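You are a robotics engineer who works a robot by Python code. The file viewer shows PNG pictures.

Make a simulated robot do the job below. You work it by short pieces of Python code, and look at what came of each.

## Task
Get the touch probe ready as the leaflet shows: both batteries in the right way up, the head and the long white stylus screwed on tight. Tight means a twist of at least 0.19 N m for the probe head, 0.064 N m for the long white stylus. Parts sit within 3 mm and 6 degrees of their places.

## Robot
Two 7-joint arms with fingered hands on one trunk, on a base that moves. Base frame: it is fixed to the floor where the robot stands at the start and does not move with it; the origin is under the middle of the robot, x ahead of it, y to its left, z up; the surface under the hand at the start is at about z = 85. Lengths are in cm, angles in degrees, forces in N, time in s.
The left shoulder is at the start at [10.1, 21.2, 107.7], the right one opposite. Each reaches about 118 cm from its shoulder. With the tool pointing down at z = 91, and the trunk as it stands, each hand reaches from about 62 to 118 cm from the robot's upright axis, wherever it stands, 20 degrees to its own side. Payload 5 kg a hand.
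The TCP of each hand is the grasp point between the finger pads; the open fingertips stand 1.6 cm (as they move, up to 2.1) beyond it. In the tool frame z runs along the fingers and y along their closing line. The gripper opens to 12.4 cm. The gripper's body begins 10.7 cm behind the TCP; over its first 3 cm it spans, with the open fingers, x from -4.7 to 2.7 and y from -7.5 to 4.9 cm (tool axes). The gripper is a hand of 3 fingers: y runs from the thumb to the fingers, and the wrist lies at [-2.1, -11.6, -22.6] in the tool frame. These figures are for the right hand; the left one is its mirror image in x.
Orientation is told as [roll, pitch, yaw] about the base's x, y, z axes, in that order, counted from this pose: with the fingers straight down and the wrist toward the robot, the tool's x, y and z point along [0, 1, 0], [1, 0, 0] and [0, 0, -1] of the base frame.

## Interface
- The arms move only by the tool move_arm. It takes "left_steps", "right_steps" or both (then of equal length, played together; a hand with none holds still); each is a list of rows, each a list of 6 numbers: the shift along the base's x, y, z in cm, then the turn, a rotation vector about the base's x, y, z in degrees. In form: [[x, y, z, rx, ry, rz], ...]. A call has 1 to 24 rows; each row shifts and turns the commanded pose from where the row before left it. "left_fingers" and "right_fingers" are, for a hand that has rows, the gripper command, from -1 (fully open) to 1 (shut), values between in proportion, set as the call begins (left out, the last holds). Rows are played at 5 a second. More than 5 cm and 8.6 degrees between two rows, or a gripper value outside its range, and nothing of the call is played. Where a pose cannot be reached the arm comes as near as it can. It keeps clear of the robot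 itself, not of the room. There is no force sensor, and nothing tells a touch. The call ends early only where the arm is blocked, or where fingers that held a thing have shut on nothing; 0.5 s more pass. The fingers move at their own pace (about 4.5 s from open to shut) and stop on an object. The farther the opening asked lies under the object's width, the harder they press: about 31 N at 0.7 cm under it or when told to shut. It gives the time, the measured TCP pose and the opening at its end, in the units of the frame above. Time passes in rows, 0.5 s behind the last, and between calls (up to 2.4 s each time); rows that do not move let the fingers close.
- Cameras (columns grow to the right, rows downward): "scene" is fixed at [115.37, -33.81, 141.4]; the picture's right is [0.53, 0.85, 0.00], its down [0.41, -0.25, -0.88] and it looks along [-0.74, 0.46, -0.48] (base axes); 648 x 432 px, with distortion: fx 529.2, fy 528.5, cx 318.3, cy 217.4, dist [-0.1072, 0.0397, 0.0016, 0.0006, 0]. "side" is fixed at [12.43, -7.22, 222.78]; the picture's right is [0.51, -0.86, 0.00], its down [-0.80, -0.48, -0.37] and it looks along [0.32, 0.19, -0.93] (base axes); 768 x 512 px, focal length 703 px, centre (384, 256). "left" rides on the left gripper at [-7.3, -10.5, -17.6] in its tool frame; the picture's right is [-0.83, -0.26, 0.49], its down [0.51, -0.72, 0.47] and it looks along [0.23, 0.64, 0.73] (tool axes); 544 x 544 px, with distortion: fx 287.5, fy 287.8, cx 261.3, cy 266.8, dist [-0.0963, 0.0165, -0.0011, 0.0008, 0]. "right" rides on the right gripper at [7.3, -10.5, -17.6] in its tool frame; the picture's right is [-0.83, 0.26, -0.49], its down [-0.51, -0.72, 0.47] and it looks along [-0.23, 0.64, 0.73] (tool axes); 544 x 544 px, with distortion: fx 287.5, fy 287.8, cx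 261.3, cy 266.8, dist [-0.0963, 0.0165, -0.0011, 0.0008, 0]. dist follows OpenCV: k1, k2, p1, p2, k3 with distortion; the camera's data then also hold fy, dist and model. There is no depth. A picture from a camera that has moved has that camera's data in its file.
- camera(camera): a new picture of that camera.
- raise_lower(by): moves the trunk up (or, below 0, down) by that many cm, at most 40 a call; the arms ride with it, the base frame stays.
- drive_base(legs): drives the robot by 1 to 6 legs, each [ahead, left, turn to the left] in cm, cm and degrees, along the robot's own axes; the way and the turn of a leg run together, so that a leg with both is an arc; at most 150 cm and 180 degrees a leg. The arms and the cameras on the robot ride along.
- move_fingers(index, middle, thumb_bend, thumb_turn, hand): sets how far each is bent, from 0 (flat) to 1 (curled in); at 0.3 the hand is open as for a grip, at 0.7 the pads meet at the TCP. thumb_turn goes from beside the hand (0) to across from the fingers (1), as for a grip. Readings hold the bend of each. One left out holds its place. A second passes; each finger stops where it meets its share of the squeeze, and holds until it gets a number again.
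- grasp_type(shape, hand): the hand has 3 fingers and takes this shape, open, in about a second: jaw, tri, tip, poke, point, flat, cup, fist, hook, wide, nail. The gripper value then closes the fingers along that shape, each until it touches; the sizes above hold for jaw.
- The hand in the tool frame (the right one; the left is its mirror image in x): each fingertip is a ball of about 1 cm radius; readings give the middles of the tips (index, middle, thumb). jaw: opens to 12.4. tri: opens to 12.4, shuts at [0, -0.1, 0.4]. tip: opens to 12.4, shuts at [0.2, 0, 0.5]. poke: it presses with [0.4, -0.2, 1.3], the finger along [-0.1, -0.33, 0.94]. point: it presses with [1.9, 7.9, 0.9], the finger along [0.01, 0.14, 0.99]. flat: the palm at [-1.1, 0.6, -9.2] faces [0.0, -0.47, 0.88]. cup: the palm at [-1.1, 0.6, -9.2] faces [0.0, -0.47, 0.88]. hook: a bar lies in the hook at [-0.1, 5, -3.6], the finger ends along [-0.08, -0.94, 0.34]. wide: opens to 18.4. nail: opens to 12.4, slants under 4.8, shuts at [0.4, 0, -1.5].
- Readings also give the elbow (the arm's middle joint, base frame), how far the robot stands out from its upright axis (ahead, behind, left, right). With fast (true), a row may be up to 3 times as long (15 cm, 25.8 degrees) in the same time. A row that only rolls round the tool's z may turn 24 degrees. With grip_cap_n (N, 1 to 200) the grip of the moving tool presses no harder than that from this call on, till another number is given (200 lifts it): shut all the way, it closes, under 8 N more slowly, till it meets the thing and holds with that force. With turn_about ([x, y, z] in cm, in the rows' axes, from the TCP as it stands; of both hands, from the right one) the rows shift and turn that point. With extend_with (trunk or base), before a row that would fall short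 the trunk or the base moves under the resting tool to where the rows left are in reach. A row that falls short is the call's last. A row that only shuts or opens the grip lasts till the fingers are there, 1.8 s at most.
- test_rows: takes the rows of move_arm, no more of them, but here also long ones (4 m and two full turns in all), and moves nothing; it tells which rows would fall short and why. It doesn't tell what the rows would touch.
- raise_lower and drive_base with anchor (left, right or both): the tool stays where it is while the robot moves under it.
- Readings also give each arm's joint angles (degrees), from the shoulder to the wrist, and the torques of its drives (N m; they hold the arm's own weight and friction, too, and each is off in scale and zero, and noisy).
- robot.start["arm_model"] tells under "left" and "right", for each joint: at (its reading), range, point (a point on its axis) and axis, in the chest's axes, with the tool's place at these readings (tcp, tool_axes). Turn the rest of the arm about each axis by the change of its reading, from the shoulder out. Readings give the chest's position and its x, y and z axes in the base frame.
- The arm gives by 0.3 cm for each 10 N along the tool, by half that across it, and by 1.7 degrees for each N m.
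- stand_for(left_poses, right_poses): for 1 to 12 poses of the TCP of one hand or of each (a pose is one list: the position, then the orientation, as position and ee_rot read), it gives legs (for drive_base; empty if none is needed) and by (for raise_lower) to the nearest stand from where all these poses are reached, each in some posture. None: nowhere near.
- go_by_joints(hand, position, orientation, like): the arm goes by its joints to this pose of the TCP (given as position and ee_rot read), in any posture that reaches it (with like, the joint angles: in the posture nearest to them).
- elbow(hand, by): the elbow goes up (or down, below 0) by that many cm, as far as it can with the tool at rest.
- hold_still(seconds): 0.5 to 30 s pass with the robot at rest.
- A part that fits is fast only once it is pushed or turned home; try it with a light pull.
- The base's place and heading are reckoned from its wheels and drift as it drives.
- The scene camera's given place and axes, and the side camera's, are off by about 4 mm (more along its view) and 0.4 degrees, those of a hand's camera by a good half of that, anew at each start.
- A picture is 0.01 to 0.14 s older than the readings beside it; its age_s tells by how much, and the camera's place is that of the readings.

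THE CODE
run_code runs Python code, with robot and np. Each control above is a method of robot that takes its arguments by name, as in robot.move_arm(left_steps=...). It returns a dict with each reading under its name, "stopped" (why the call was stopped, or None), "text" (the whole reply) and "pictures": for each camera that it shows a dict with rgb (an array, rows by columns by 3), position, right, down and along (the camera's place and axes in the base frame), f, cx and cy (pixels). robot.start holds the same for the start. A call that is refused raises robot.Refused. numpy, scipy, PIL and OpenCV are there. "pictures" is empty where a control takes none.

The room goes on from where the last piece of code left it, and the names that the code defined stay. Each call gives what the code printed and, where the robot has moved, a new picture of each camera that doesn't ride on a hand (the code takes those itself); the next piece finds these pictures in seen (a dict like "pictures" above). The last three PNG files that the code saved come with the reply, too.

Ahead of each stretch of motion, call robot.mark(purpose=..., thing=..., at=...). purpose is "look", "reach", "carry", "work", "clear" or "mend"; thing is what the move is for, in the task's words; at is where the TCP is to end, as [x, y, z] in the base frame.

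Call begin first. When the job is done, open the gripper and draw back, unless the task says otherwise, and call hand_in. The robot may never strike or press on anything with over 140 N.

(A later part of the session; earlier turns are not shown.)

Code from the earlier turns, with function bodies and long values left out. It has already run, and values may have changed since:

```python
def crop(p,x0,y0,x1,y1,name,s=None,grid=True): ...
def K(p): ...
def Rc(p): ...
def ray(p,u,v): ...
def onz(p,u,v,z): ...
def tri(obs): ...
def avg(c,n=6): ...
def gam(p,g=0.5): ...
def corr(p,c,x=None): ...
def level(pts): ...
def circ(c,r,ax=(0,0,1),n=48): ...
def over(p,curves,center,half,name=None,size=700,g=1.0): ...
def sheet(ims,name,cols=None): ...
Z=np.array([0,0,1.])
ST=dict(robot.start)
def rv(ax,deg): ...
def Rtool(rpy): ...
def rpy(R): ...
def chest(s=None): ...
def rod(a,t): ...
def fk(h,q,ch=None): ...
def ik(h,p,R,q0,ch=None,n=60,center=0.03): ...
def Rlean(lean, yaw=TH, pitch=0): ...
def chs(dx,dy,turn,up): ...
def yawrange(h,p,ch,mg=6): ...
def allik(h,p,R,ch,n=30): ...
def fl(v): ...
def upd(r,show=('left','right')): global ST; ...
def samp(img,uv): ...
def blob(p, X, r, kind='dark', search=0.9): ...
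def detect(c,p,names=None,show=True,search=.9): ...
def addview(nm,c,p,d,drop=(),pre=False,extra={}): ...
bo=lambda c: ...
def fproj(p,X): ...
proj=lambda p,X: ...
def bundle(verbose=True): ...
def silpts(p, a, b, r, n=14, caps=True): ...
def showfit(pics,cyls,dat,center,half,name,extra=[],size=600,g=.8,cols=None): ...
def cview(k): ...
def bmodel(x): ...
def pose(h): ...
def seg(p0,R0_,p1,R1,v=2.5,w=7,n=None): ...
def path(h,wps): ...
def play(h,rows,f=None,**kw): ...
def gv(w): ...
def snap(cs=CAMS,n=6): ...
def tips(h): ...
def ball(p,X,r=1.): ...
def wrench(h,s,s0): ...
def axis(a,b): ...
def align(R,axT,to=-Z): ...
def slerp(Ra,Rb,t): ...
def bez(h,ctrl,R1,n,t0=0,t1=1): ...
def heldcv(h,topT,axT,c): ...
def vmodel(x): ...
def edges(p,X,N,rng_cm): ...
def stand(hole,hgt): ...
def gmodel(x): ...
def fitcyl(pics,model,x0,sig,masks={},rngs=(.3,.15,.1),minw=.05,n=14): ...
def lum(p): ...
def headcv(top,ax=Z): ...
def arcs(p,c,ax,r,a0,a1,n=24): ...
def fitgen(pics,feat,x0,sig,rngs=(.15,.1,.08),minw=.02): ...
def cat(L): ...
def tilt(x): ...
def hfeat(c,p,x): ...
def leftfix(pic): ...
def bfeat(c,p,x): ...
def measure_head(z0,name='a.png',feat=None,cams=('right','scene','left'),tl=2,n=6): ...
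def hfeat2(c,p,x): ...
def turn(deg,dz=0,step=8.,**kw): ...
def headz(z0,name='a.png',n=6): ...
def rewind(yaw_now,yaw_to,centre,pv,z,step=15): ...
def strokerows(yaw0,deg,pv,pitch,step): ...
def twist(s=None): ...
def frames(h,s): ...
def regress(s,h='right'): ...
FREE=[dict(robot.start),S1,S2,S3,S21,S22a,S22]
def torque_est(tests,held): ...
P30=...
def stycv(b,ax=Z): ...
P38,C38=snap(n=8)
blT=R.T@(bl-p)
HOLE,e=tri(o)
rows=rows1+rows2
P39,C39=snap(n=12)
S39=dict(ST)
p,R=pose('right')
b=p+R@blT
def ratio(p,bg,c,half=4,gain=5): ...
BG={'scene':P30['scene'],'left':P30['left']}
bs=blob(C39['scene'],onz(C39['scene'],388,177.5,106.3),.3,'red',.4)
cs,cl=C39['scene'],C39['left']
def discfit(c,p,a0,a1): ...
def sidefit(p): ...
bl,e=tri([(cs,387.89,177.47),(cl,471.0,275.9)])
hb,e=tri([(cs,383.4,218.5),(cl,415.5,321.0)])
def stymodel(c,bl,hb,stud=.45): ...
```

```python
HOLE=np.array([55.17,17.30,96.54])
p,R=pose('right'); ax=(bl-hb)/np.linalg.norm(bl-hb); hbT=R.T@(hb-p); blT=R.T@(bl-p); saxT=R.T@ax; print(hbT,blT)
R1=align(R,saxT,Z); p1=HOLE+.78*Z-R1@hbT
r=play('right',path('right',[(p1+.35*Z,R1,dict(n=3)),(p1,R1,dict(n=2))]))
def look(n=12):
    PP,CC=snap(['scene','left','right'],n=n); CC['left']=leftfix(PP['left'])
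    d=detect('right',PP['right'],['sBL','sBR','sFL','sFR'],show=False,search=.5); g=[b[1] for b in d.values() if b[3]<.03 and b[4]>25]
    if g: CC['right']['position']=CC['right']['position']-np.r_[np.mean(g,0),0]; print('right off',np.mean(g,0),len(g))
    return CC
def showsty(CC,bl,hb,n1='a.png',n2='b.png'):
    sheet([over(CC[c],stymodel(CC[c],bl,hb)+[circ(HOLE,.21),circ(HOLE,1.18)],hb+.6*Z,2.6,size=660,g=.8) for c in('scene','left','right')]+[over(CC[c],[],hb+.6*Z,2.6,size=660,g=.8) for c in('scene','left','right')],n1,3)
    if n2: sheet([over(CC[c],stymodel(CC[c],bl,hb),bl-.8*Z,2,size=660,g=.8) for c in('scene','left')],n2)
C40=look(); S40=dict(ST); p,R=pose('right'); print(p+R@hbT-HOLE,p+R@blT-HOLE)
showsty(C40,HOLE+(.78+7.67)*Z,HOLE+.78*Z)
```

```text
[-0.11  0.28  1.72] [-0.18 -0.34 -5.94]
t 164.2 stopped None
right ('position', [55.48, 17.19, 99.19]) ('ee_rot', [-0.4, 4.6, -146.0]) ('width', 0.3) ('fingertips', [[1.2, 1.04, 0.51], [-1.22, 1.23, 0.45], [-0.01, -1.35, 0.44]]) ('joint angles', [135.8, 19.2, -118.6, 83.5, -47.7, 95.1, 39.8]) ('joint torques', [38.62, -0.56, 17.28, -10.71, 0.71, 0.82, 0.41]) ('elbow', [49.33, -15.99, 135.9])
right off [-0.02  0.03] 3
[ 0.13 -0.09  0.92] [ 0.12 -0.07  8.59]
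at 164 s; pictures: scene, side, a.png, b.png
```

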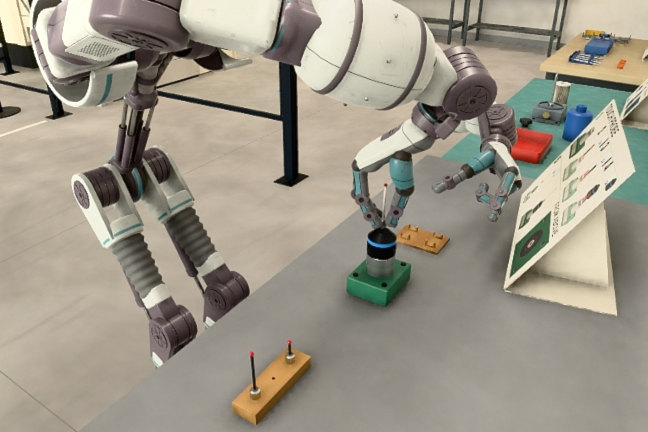

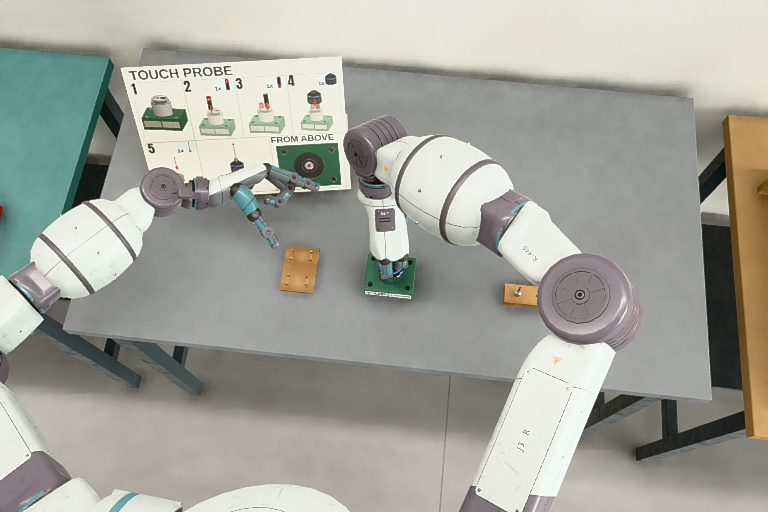

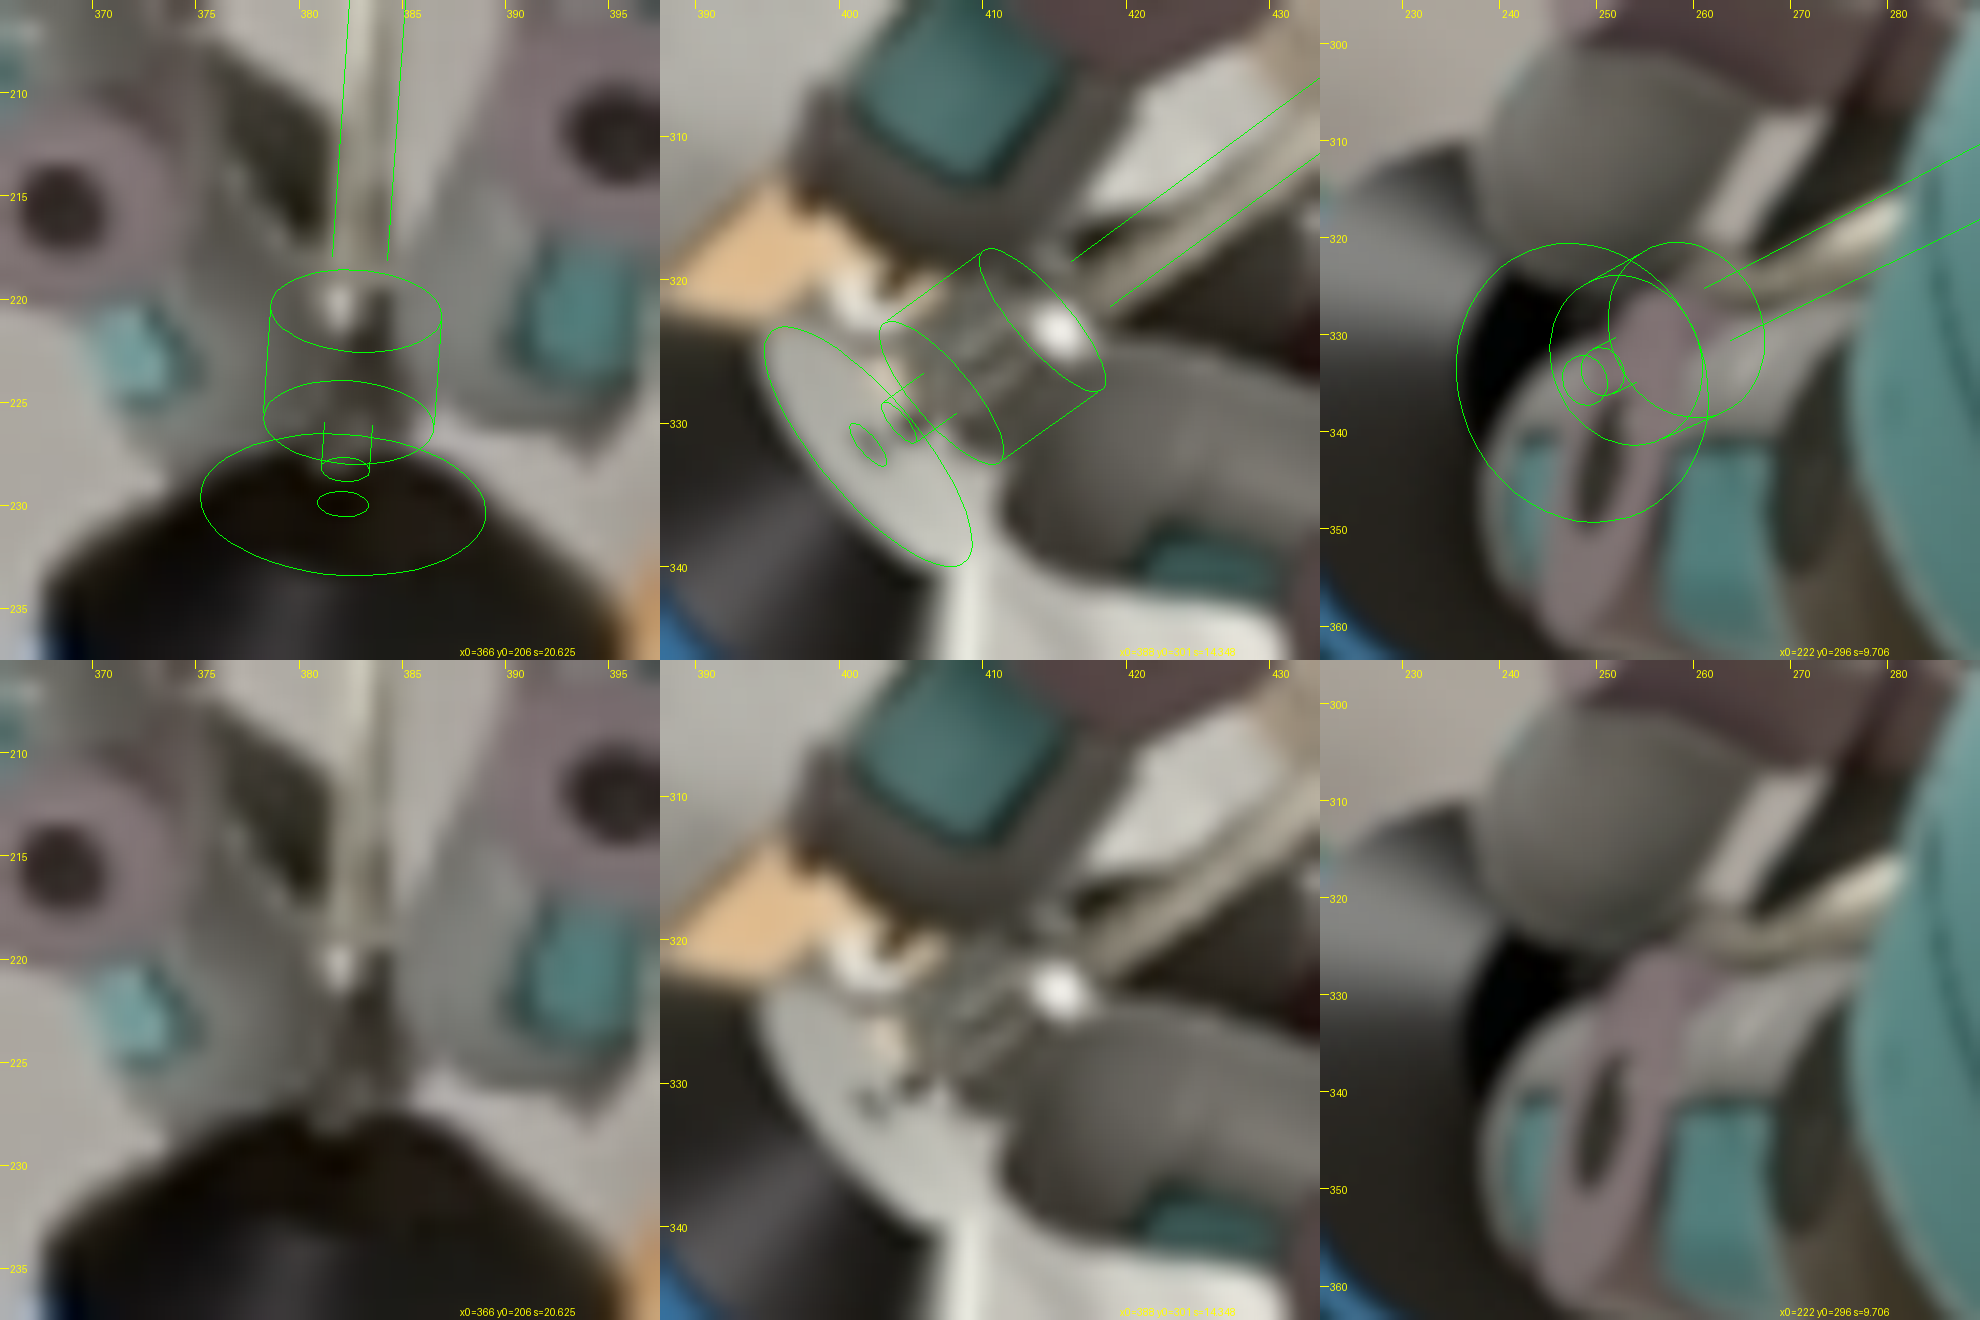

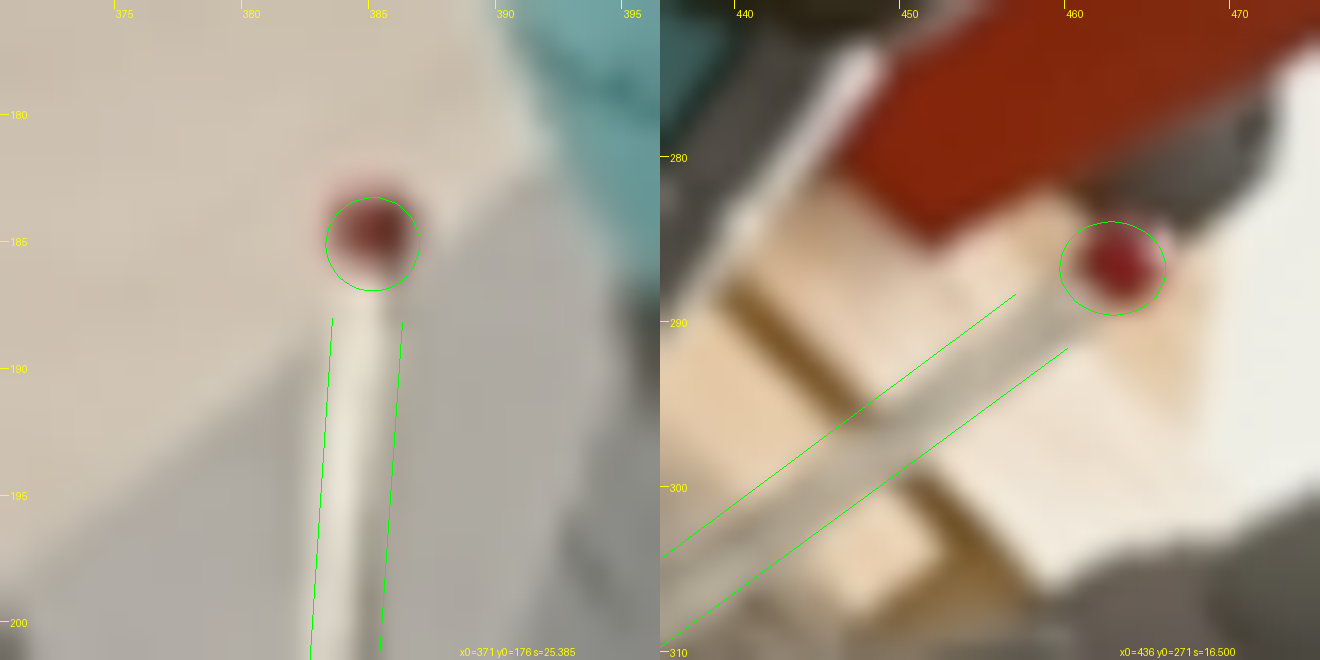

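```python
r=play('right',[[-.03,.13,-.08,0,0,0],[0,0,-.12,0,0,0]])
C41=look(); S41=dict(ST); p,R=pose('right'); print(p+R@hbT-HOLE,p+R@blT-HOLE)
showsty(C41,HOLE+(.6+7.67)*Z,HOLE+.6*Z)
```

```text
t 165.0 stopped None
right ('position', [55.34, 17.4, 98.92]) ('ee_rot', [-0.2, 4.6, -146.0]) ('width', 0.49) ('fingertips', [[1.2, 1.04, 0.51], [-1.22, 1.23, 0.45], [0.07, -1.26, 0.27]]) ('joint angles', [135.6, 19.0, -118.6, 83.4, -47.8, 95.0, 39.9]) ('joint torques', [39.79, -0.85, 17.17, -10.27, 0.78, 0.88, 0.43]) ('elbow', [48.98, -15.78, 135.97])
right off [-0.05  0.11] 3
[-0.01  0.12  0.65] [-0.03  0.16  8.32]
at 165 s; pictures: scene, side, a.png, b.png
```

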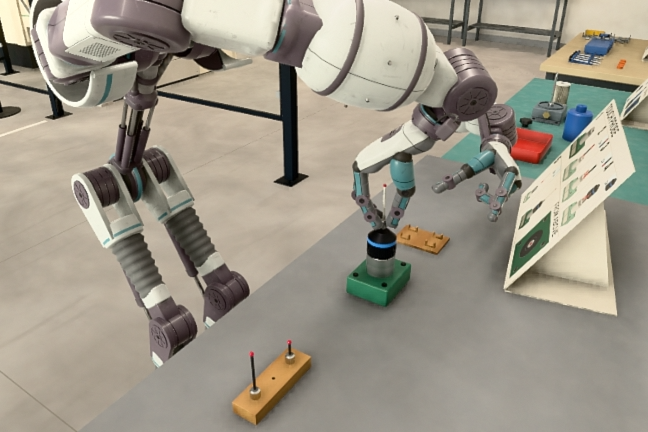

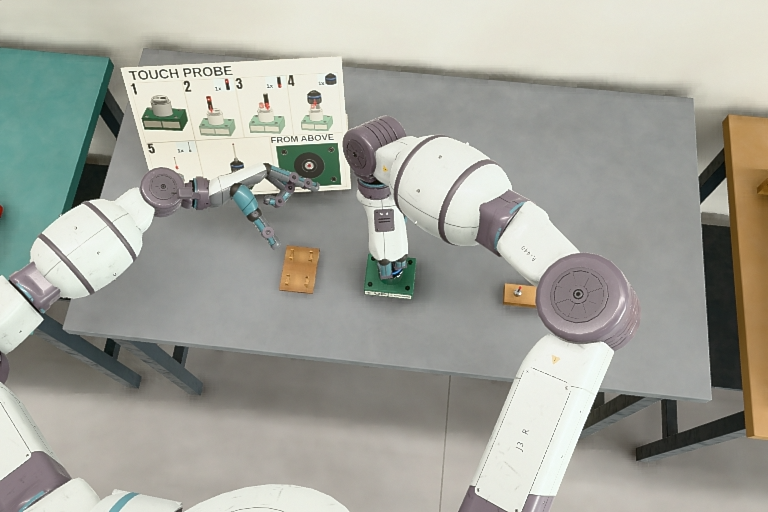

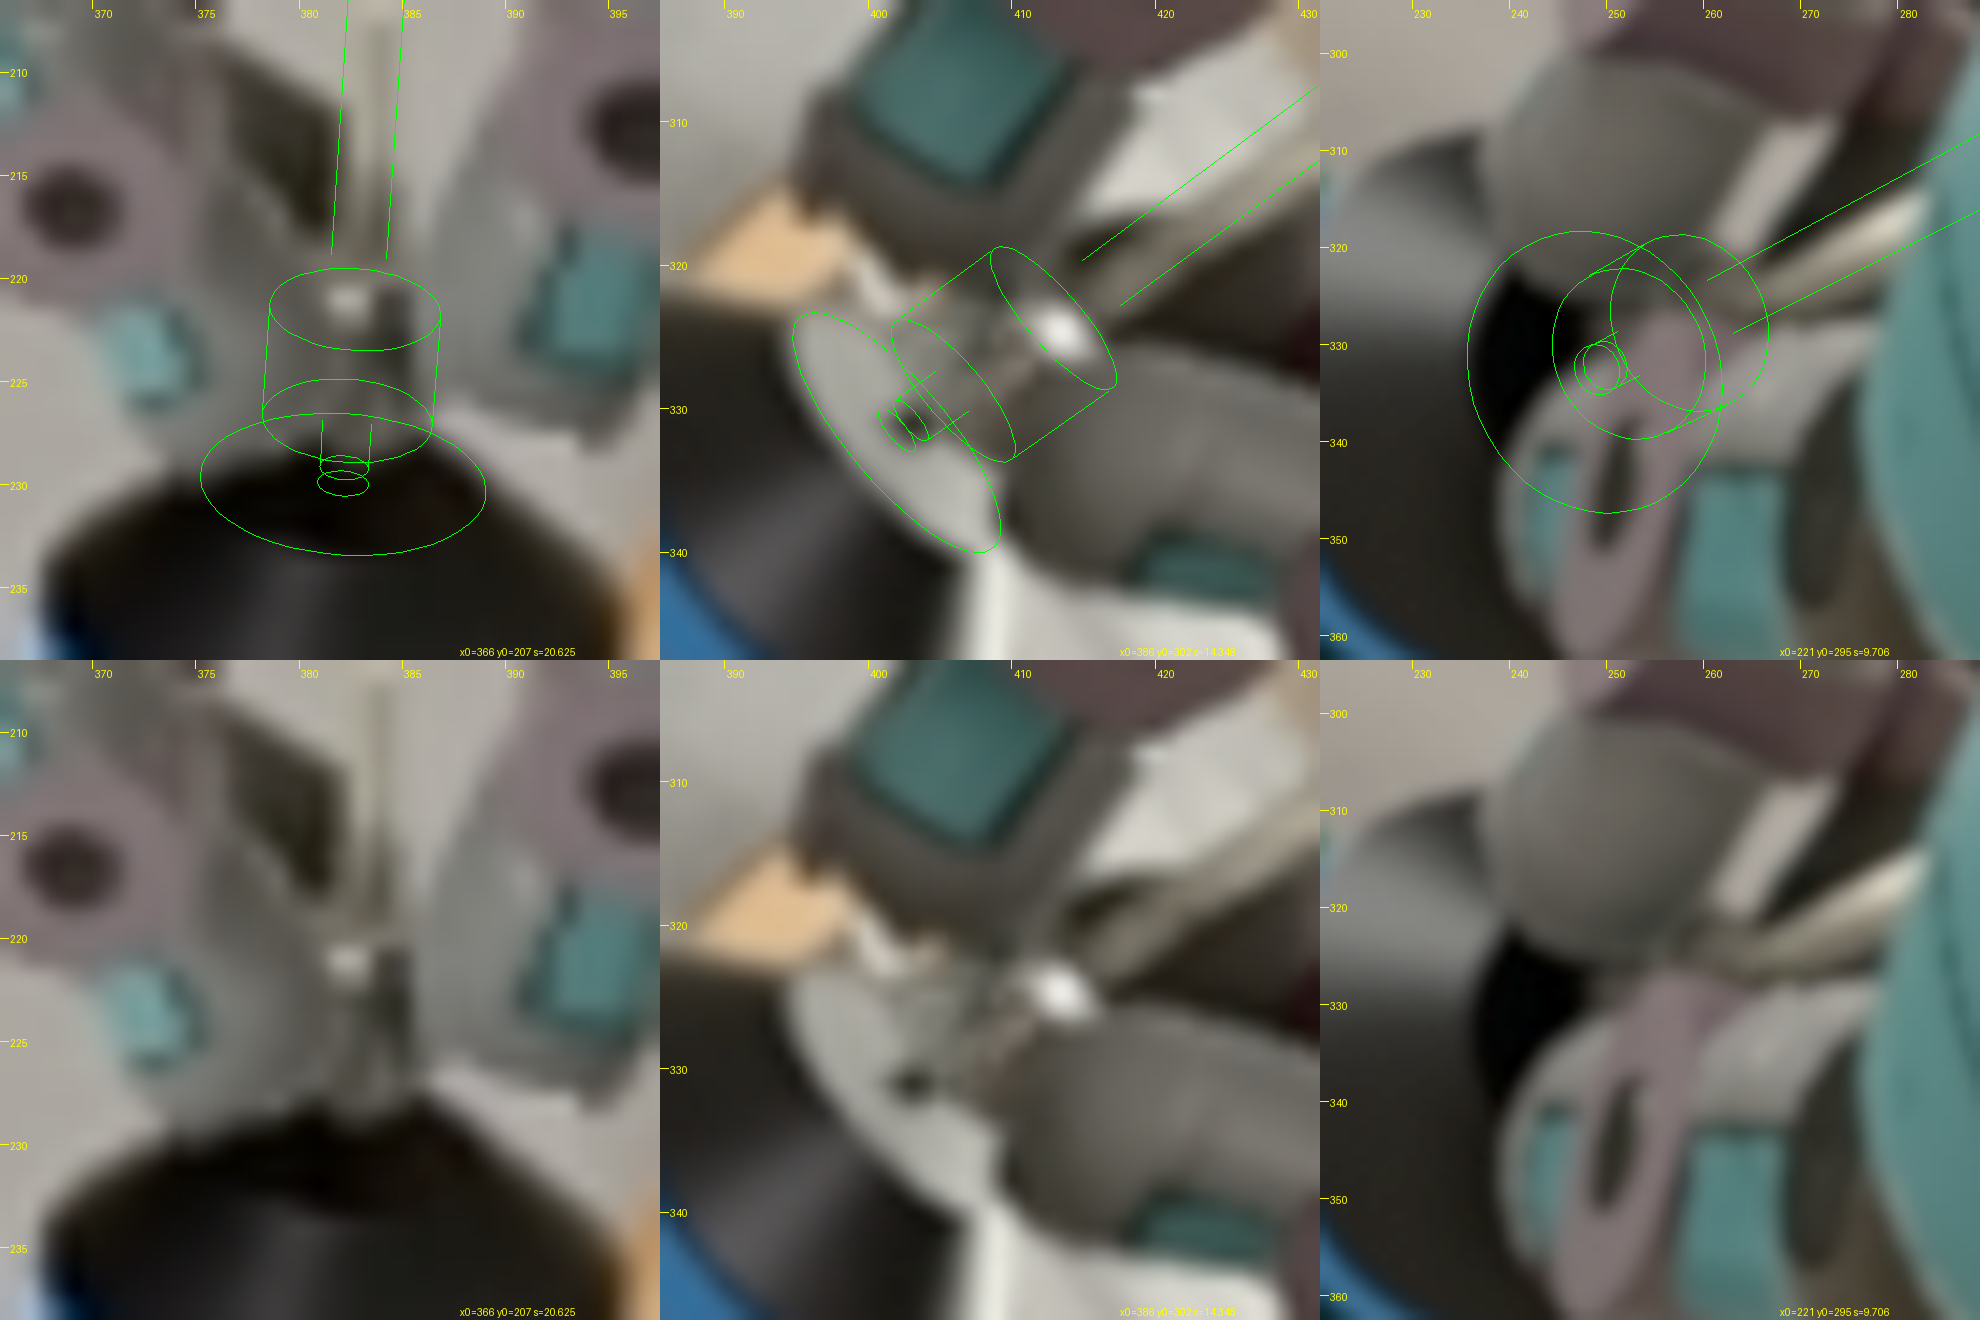

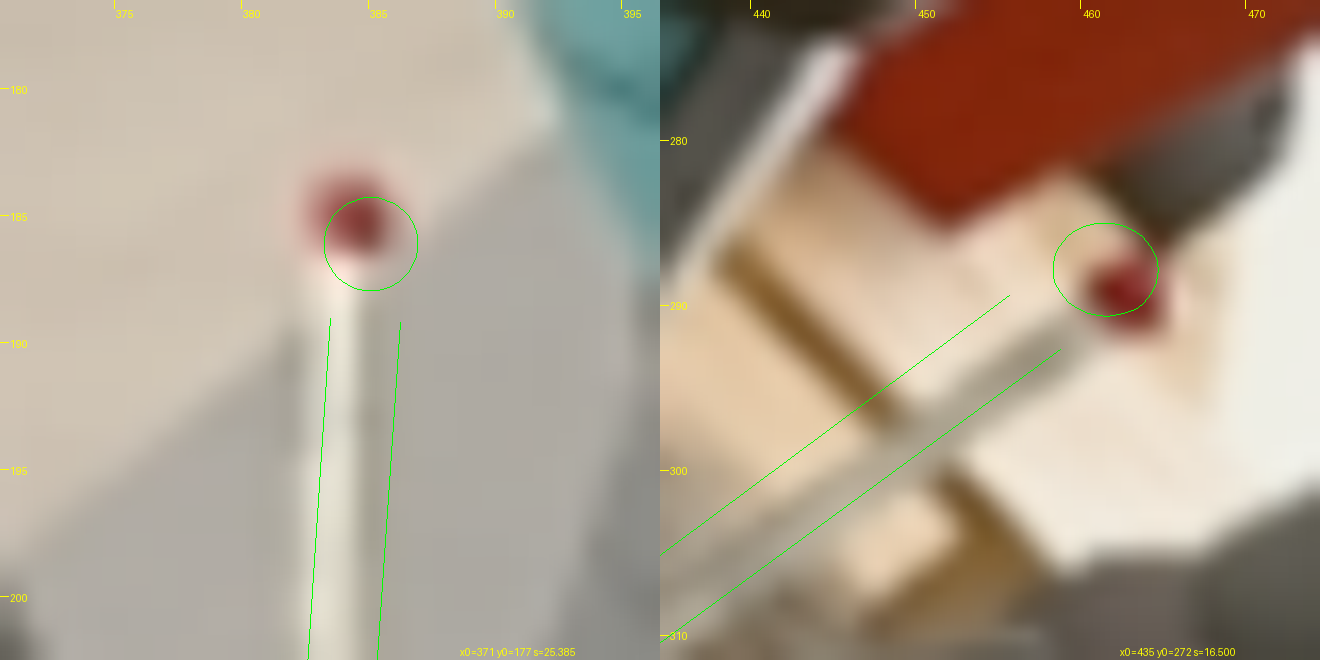

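```python
def ballfit(CC,guess):
    bs=blob(CC['scene'],guess,.3,'red',.8); X=onz(CC['scene'],*bs[0],guess[2]); b2=blob(CC['left'],X,.3,'red',.45)
    X,e=tri([(CC['scene'],*bs[0]),(CC['left'],*b2[0])]); print('ball-HOLE',np.round(X-HOLE,3).tolist(),e,'q',round(bs[3],3),round(b2[3],3),round(bs[4]),round(b2[4])); return X
ballfit(C40,HOLE+8.45*Z); ballfit(C41,HOLE+8.3*Z)
r=play('right',[[0,-.03,-.12,0,0,0],[0,0,-.12,0,0,0],[0,0,-.11,0,0,0]]); print(wrench('right',ST,S41))
C42=look(); S42=dict(ST); b42=ballfit(C42,HOLE+8.0*Z)
showsty(C42,b42,np.r_[HOLE[:2],b42[2]-7.7])
```

```text
ball-HOLE [-0.044, -0.0, 8.536] [array([0.1, 0.1]), array([0.2, 0. ])] q 0.008 0.005 23 42
ball-HOLE [-0.254, 0.034, 8.327] [array([0.1, 0.2]), array([0.4, 0.1])] q 0.007 0.013 32 40
t 166.0 stopped None
right ('position', [55.17, 17.31, 98.82]) ('ee_rot', [-0.5, 4.7, -146.1]) ('width', 0.46) ('fingertips', [[1.17, 0.89, 0.39], [-1.22, 1.23, 0.45], [0.07, -1.26, 0.27]]) ('joint angles', [135.5, 19.2, -118.6, 83.5, -48.0, 94.8, 39.9]) ('joint torques', [36.74, -1.06, 15.45, -9.99, 0.69, 0.7, 0.37]) ('elbow', [49.25, -15.68, 135.68])
(array([0.5 , 0.55, 4.23]), array([-0.28, -0.07, -0.09, -0.44,  0.04,  0.02, -0.03]))
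right off [0.02 0.13] 3
ball-HOLE [-0.5, -0.228, 8.211] [array([0.1, 0.2]), array([0.3, 0. ])] q 0.006 0.004 27 36
at 166 s; pictures: scene, side, a.png, b.png
```

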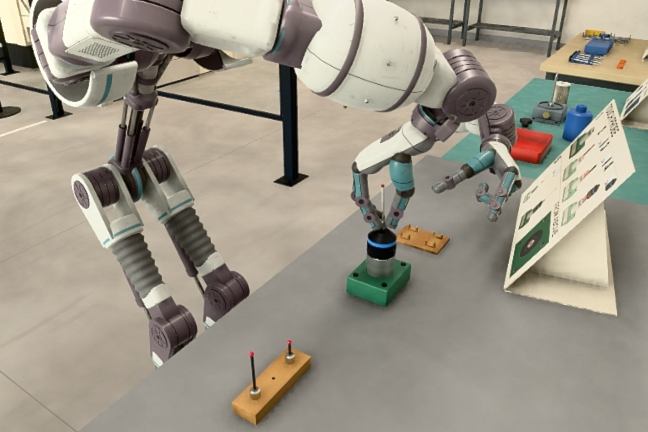

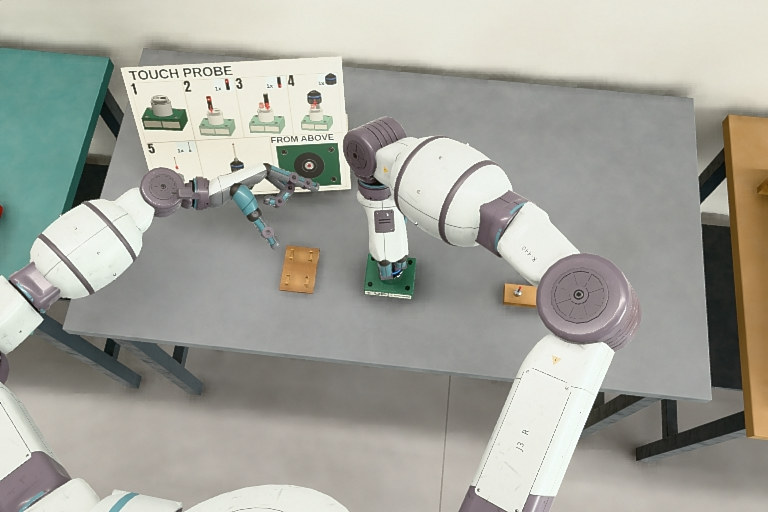

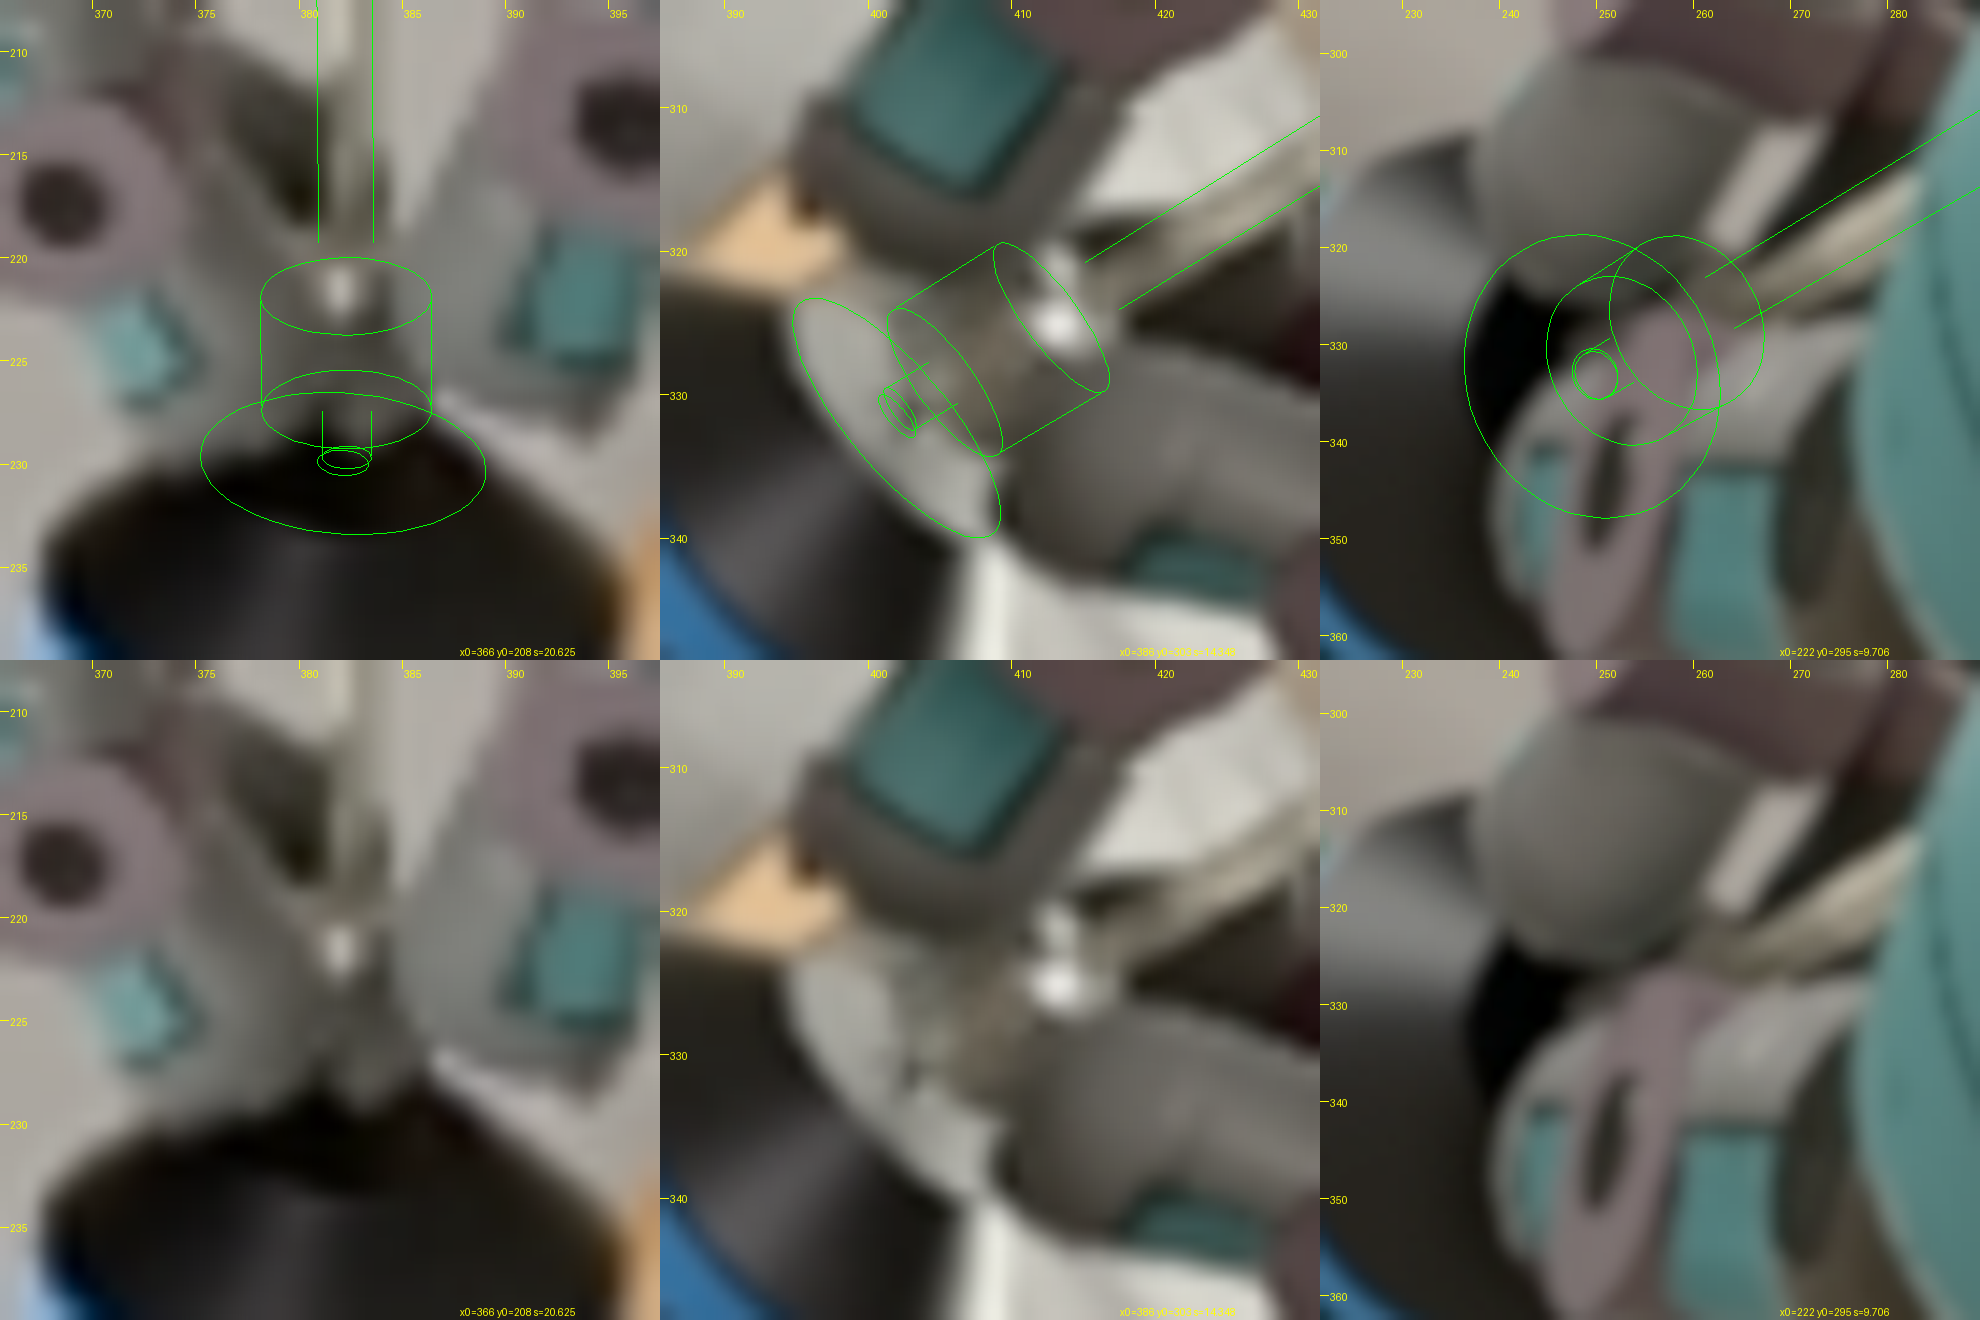

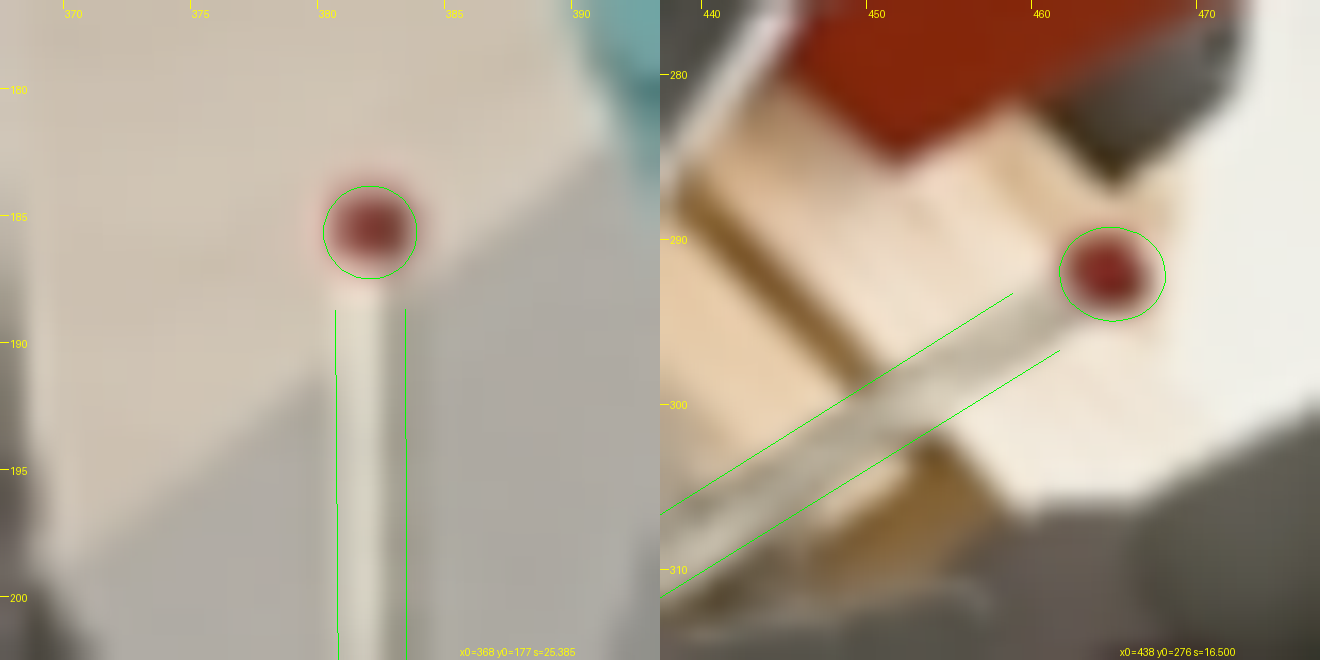

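```python
p,R=pose('right'); tipW=HOLE+[-.03,.14,0]; ax=(b42-tipW)/np.linalg.norm(b42-tipW)
rot=np.degrees(np.cross(ax,Z))*.8; print(rot)
r=play('right',[[0,0,.33,0,0,0],[.02,-.07,0,*fl(rot/2)],[.02,-.06,0,*fl(rot/2)]],turn_about=fl(tipW-p)); print(wrench('right',ST,S41))
C43=look(); S43=dict(ST); b43=ballfit(C43,HOLE+8.3*Z)
showsty(C43,b43,np.r_[HOLE[:2],b43[2]-7.7],n2=None)
```

```text
[-2.05  2.61  0.  ]
t 167.1 stopped None
right ('position', [55.48, 17.32, 98.97]) ('ee_rot', [0.0, 1.8, -145.9]) ('width', 0.46) ('fingertips', [[1.21, 1.03, 0.52], [-1.22, 1.24, 0.46], [0.07, -1.26, 0.27]]) ('joint angles', [134.7, 18.0, -118.7, 80.9, -46.6, 97.9, 39.1]) ('joint torques', [39.52, -0.31, 16.42, -10.86, 0.69, 1.02, 0.55]) ('elbow', [49.29, -14.92, 135.05])
(array([-0.34,  0.95,  0.27]), array([-0.1 ,  0.03, -0.26, -0.52,  0.08, -0.03,  0.08]))
right off [-0.01 -0.01] 3
ball-HOLE [-0.087, 0.076, 8.274] [array([0.1, 0.1]), array([0.2, 0. ])] q 0.006 0.005 31 45
at 167 s; pictures: scene, side, a.png
```

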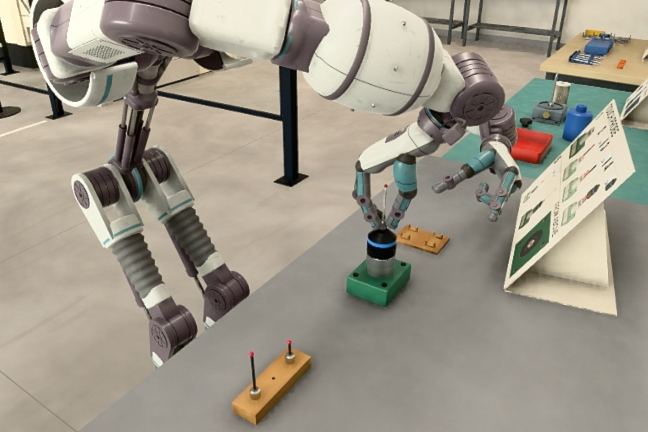

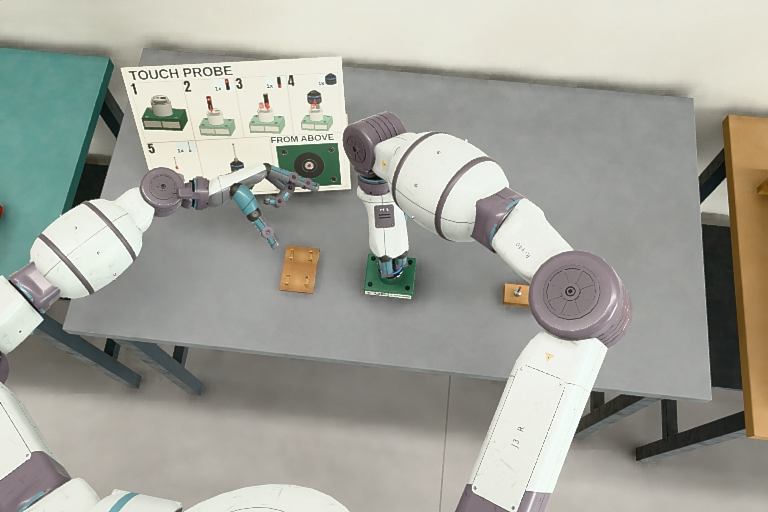

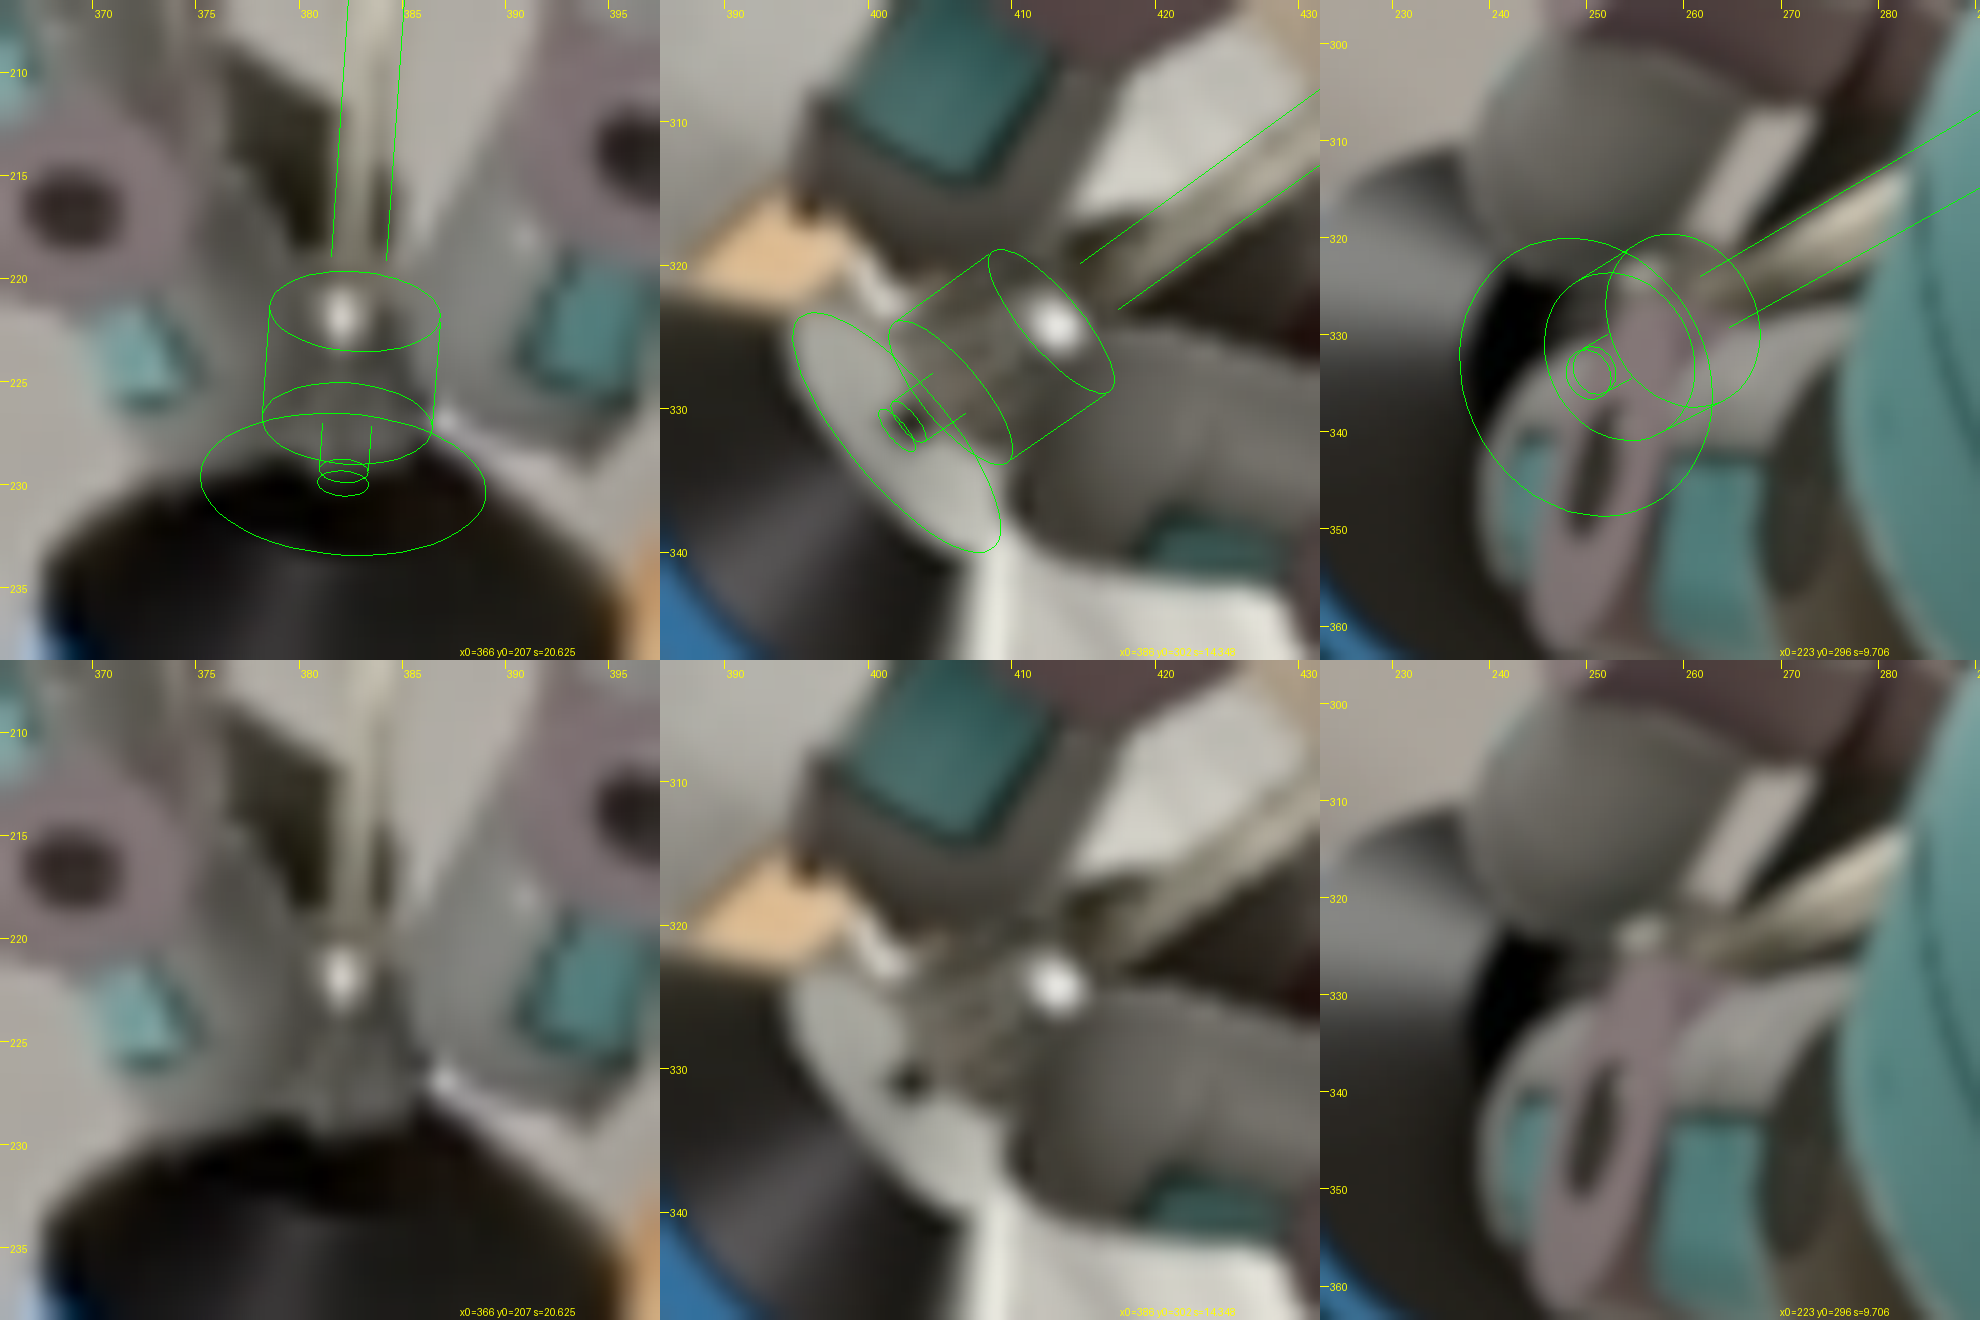

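```python
r=play('right',[[0,0,-.08,0,0,0]]*3); print(wrench('right',ST,S43))
C44=look(); S44=dict(ST); b44=ballfit(C44,HOLE+8.1*Z)
showsty(C44,b44,np.r_[HOLE[:2],b44[2]-7.7],n2=None)
```

```text
t 168.1 stopped None
right ('position', [55.46, 17.34, 98.78]) ('ee_rot', [-0.1, 1.8, -145.9]) ('width', 0.49) ('fingertips', [[1.18, 0.97, 0.44], [-1.22, 1.24, 0.46], [0.07, -1.26, 0.27]]) ('joint angles', [134.6, 18.1, -118.7, 80.9, -46.7, 97.8, 39.0]) ('joint torques', [39.48, 0.98, 15.62, -11.36, 0.37, 1.41, 0.59]) ('elbow', [49.54, -14.79, 135.09])
(array([-0.85,  1.81, -0.09]), array([-0.13,  0.22, -0.05, -0.21,  0.02,  0.02, -0.05]))
right off [0.   0.13] 3
ball-HOLE [0.024, -0.111, 8.105] [array([0.1, 0.2]), array([0.4, 0.1])] q 0.01 0.005 30 38
at 168 s; pictures: scene, side, a.png
```

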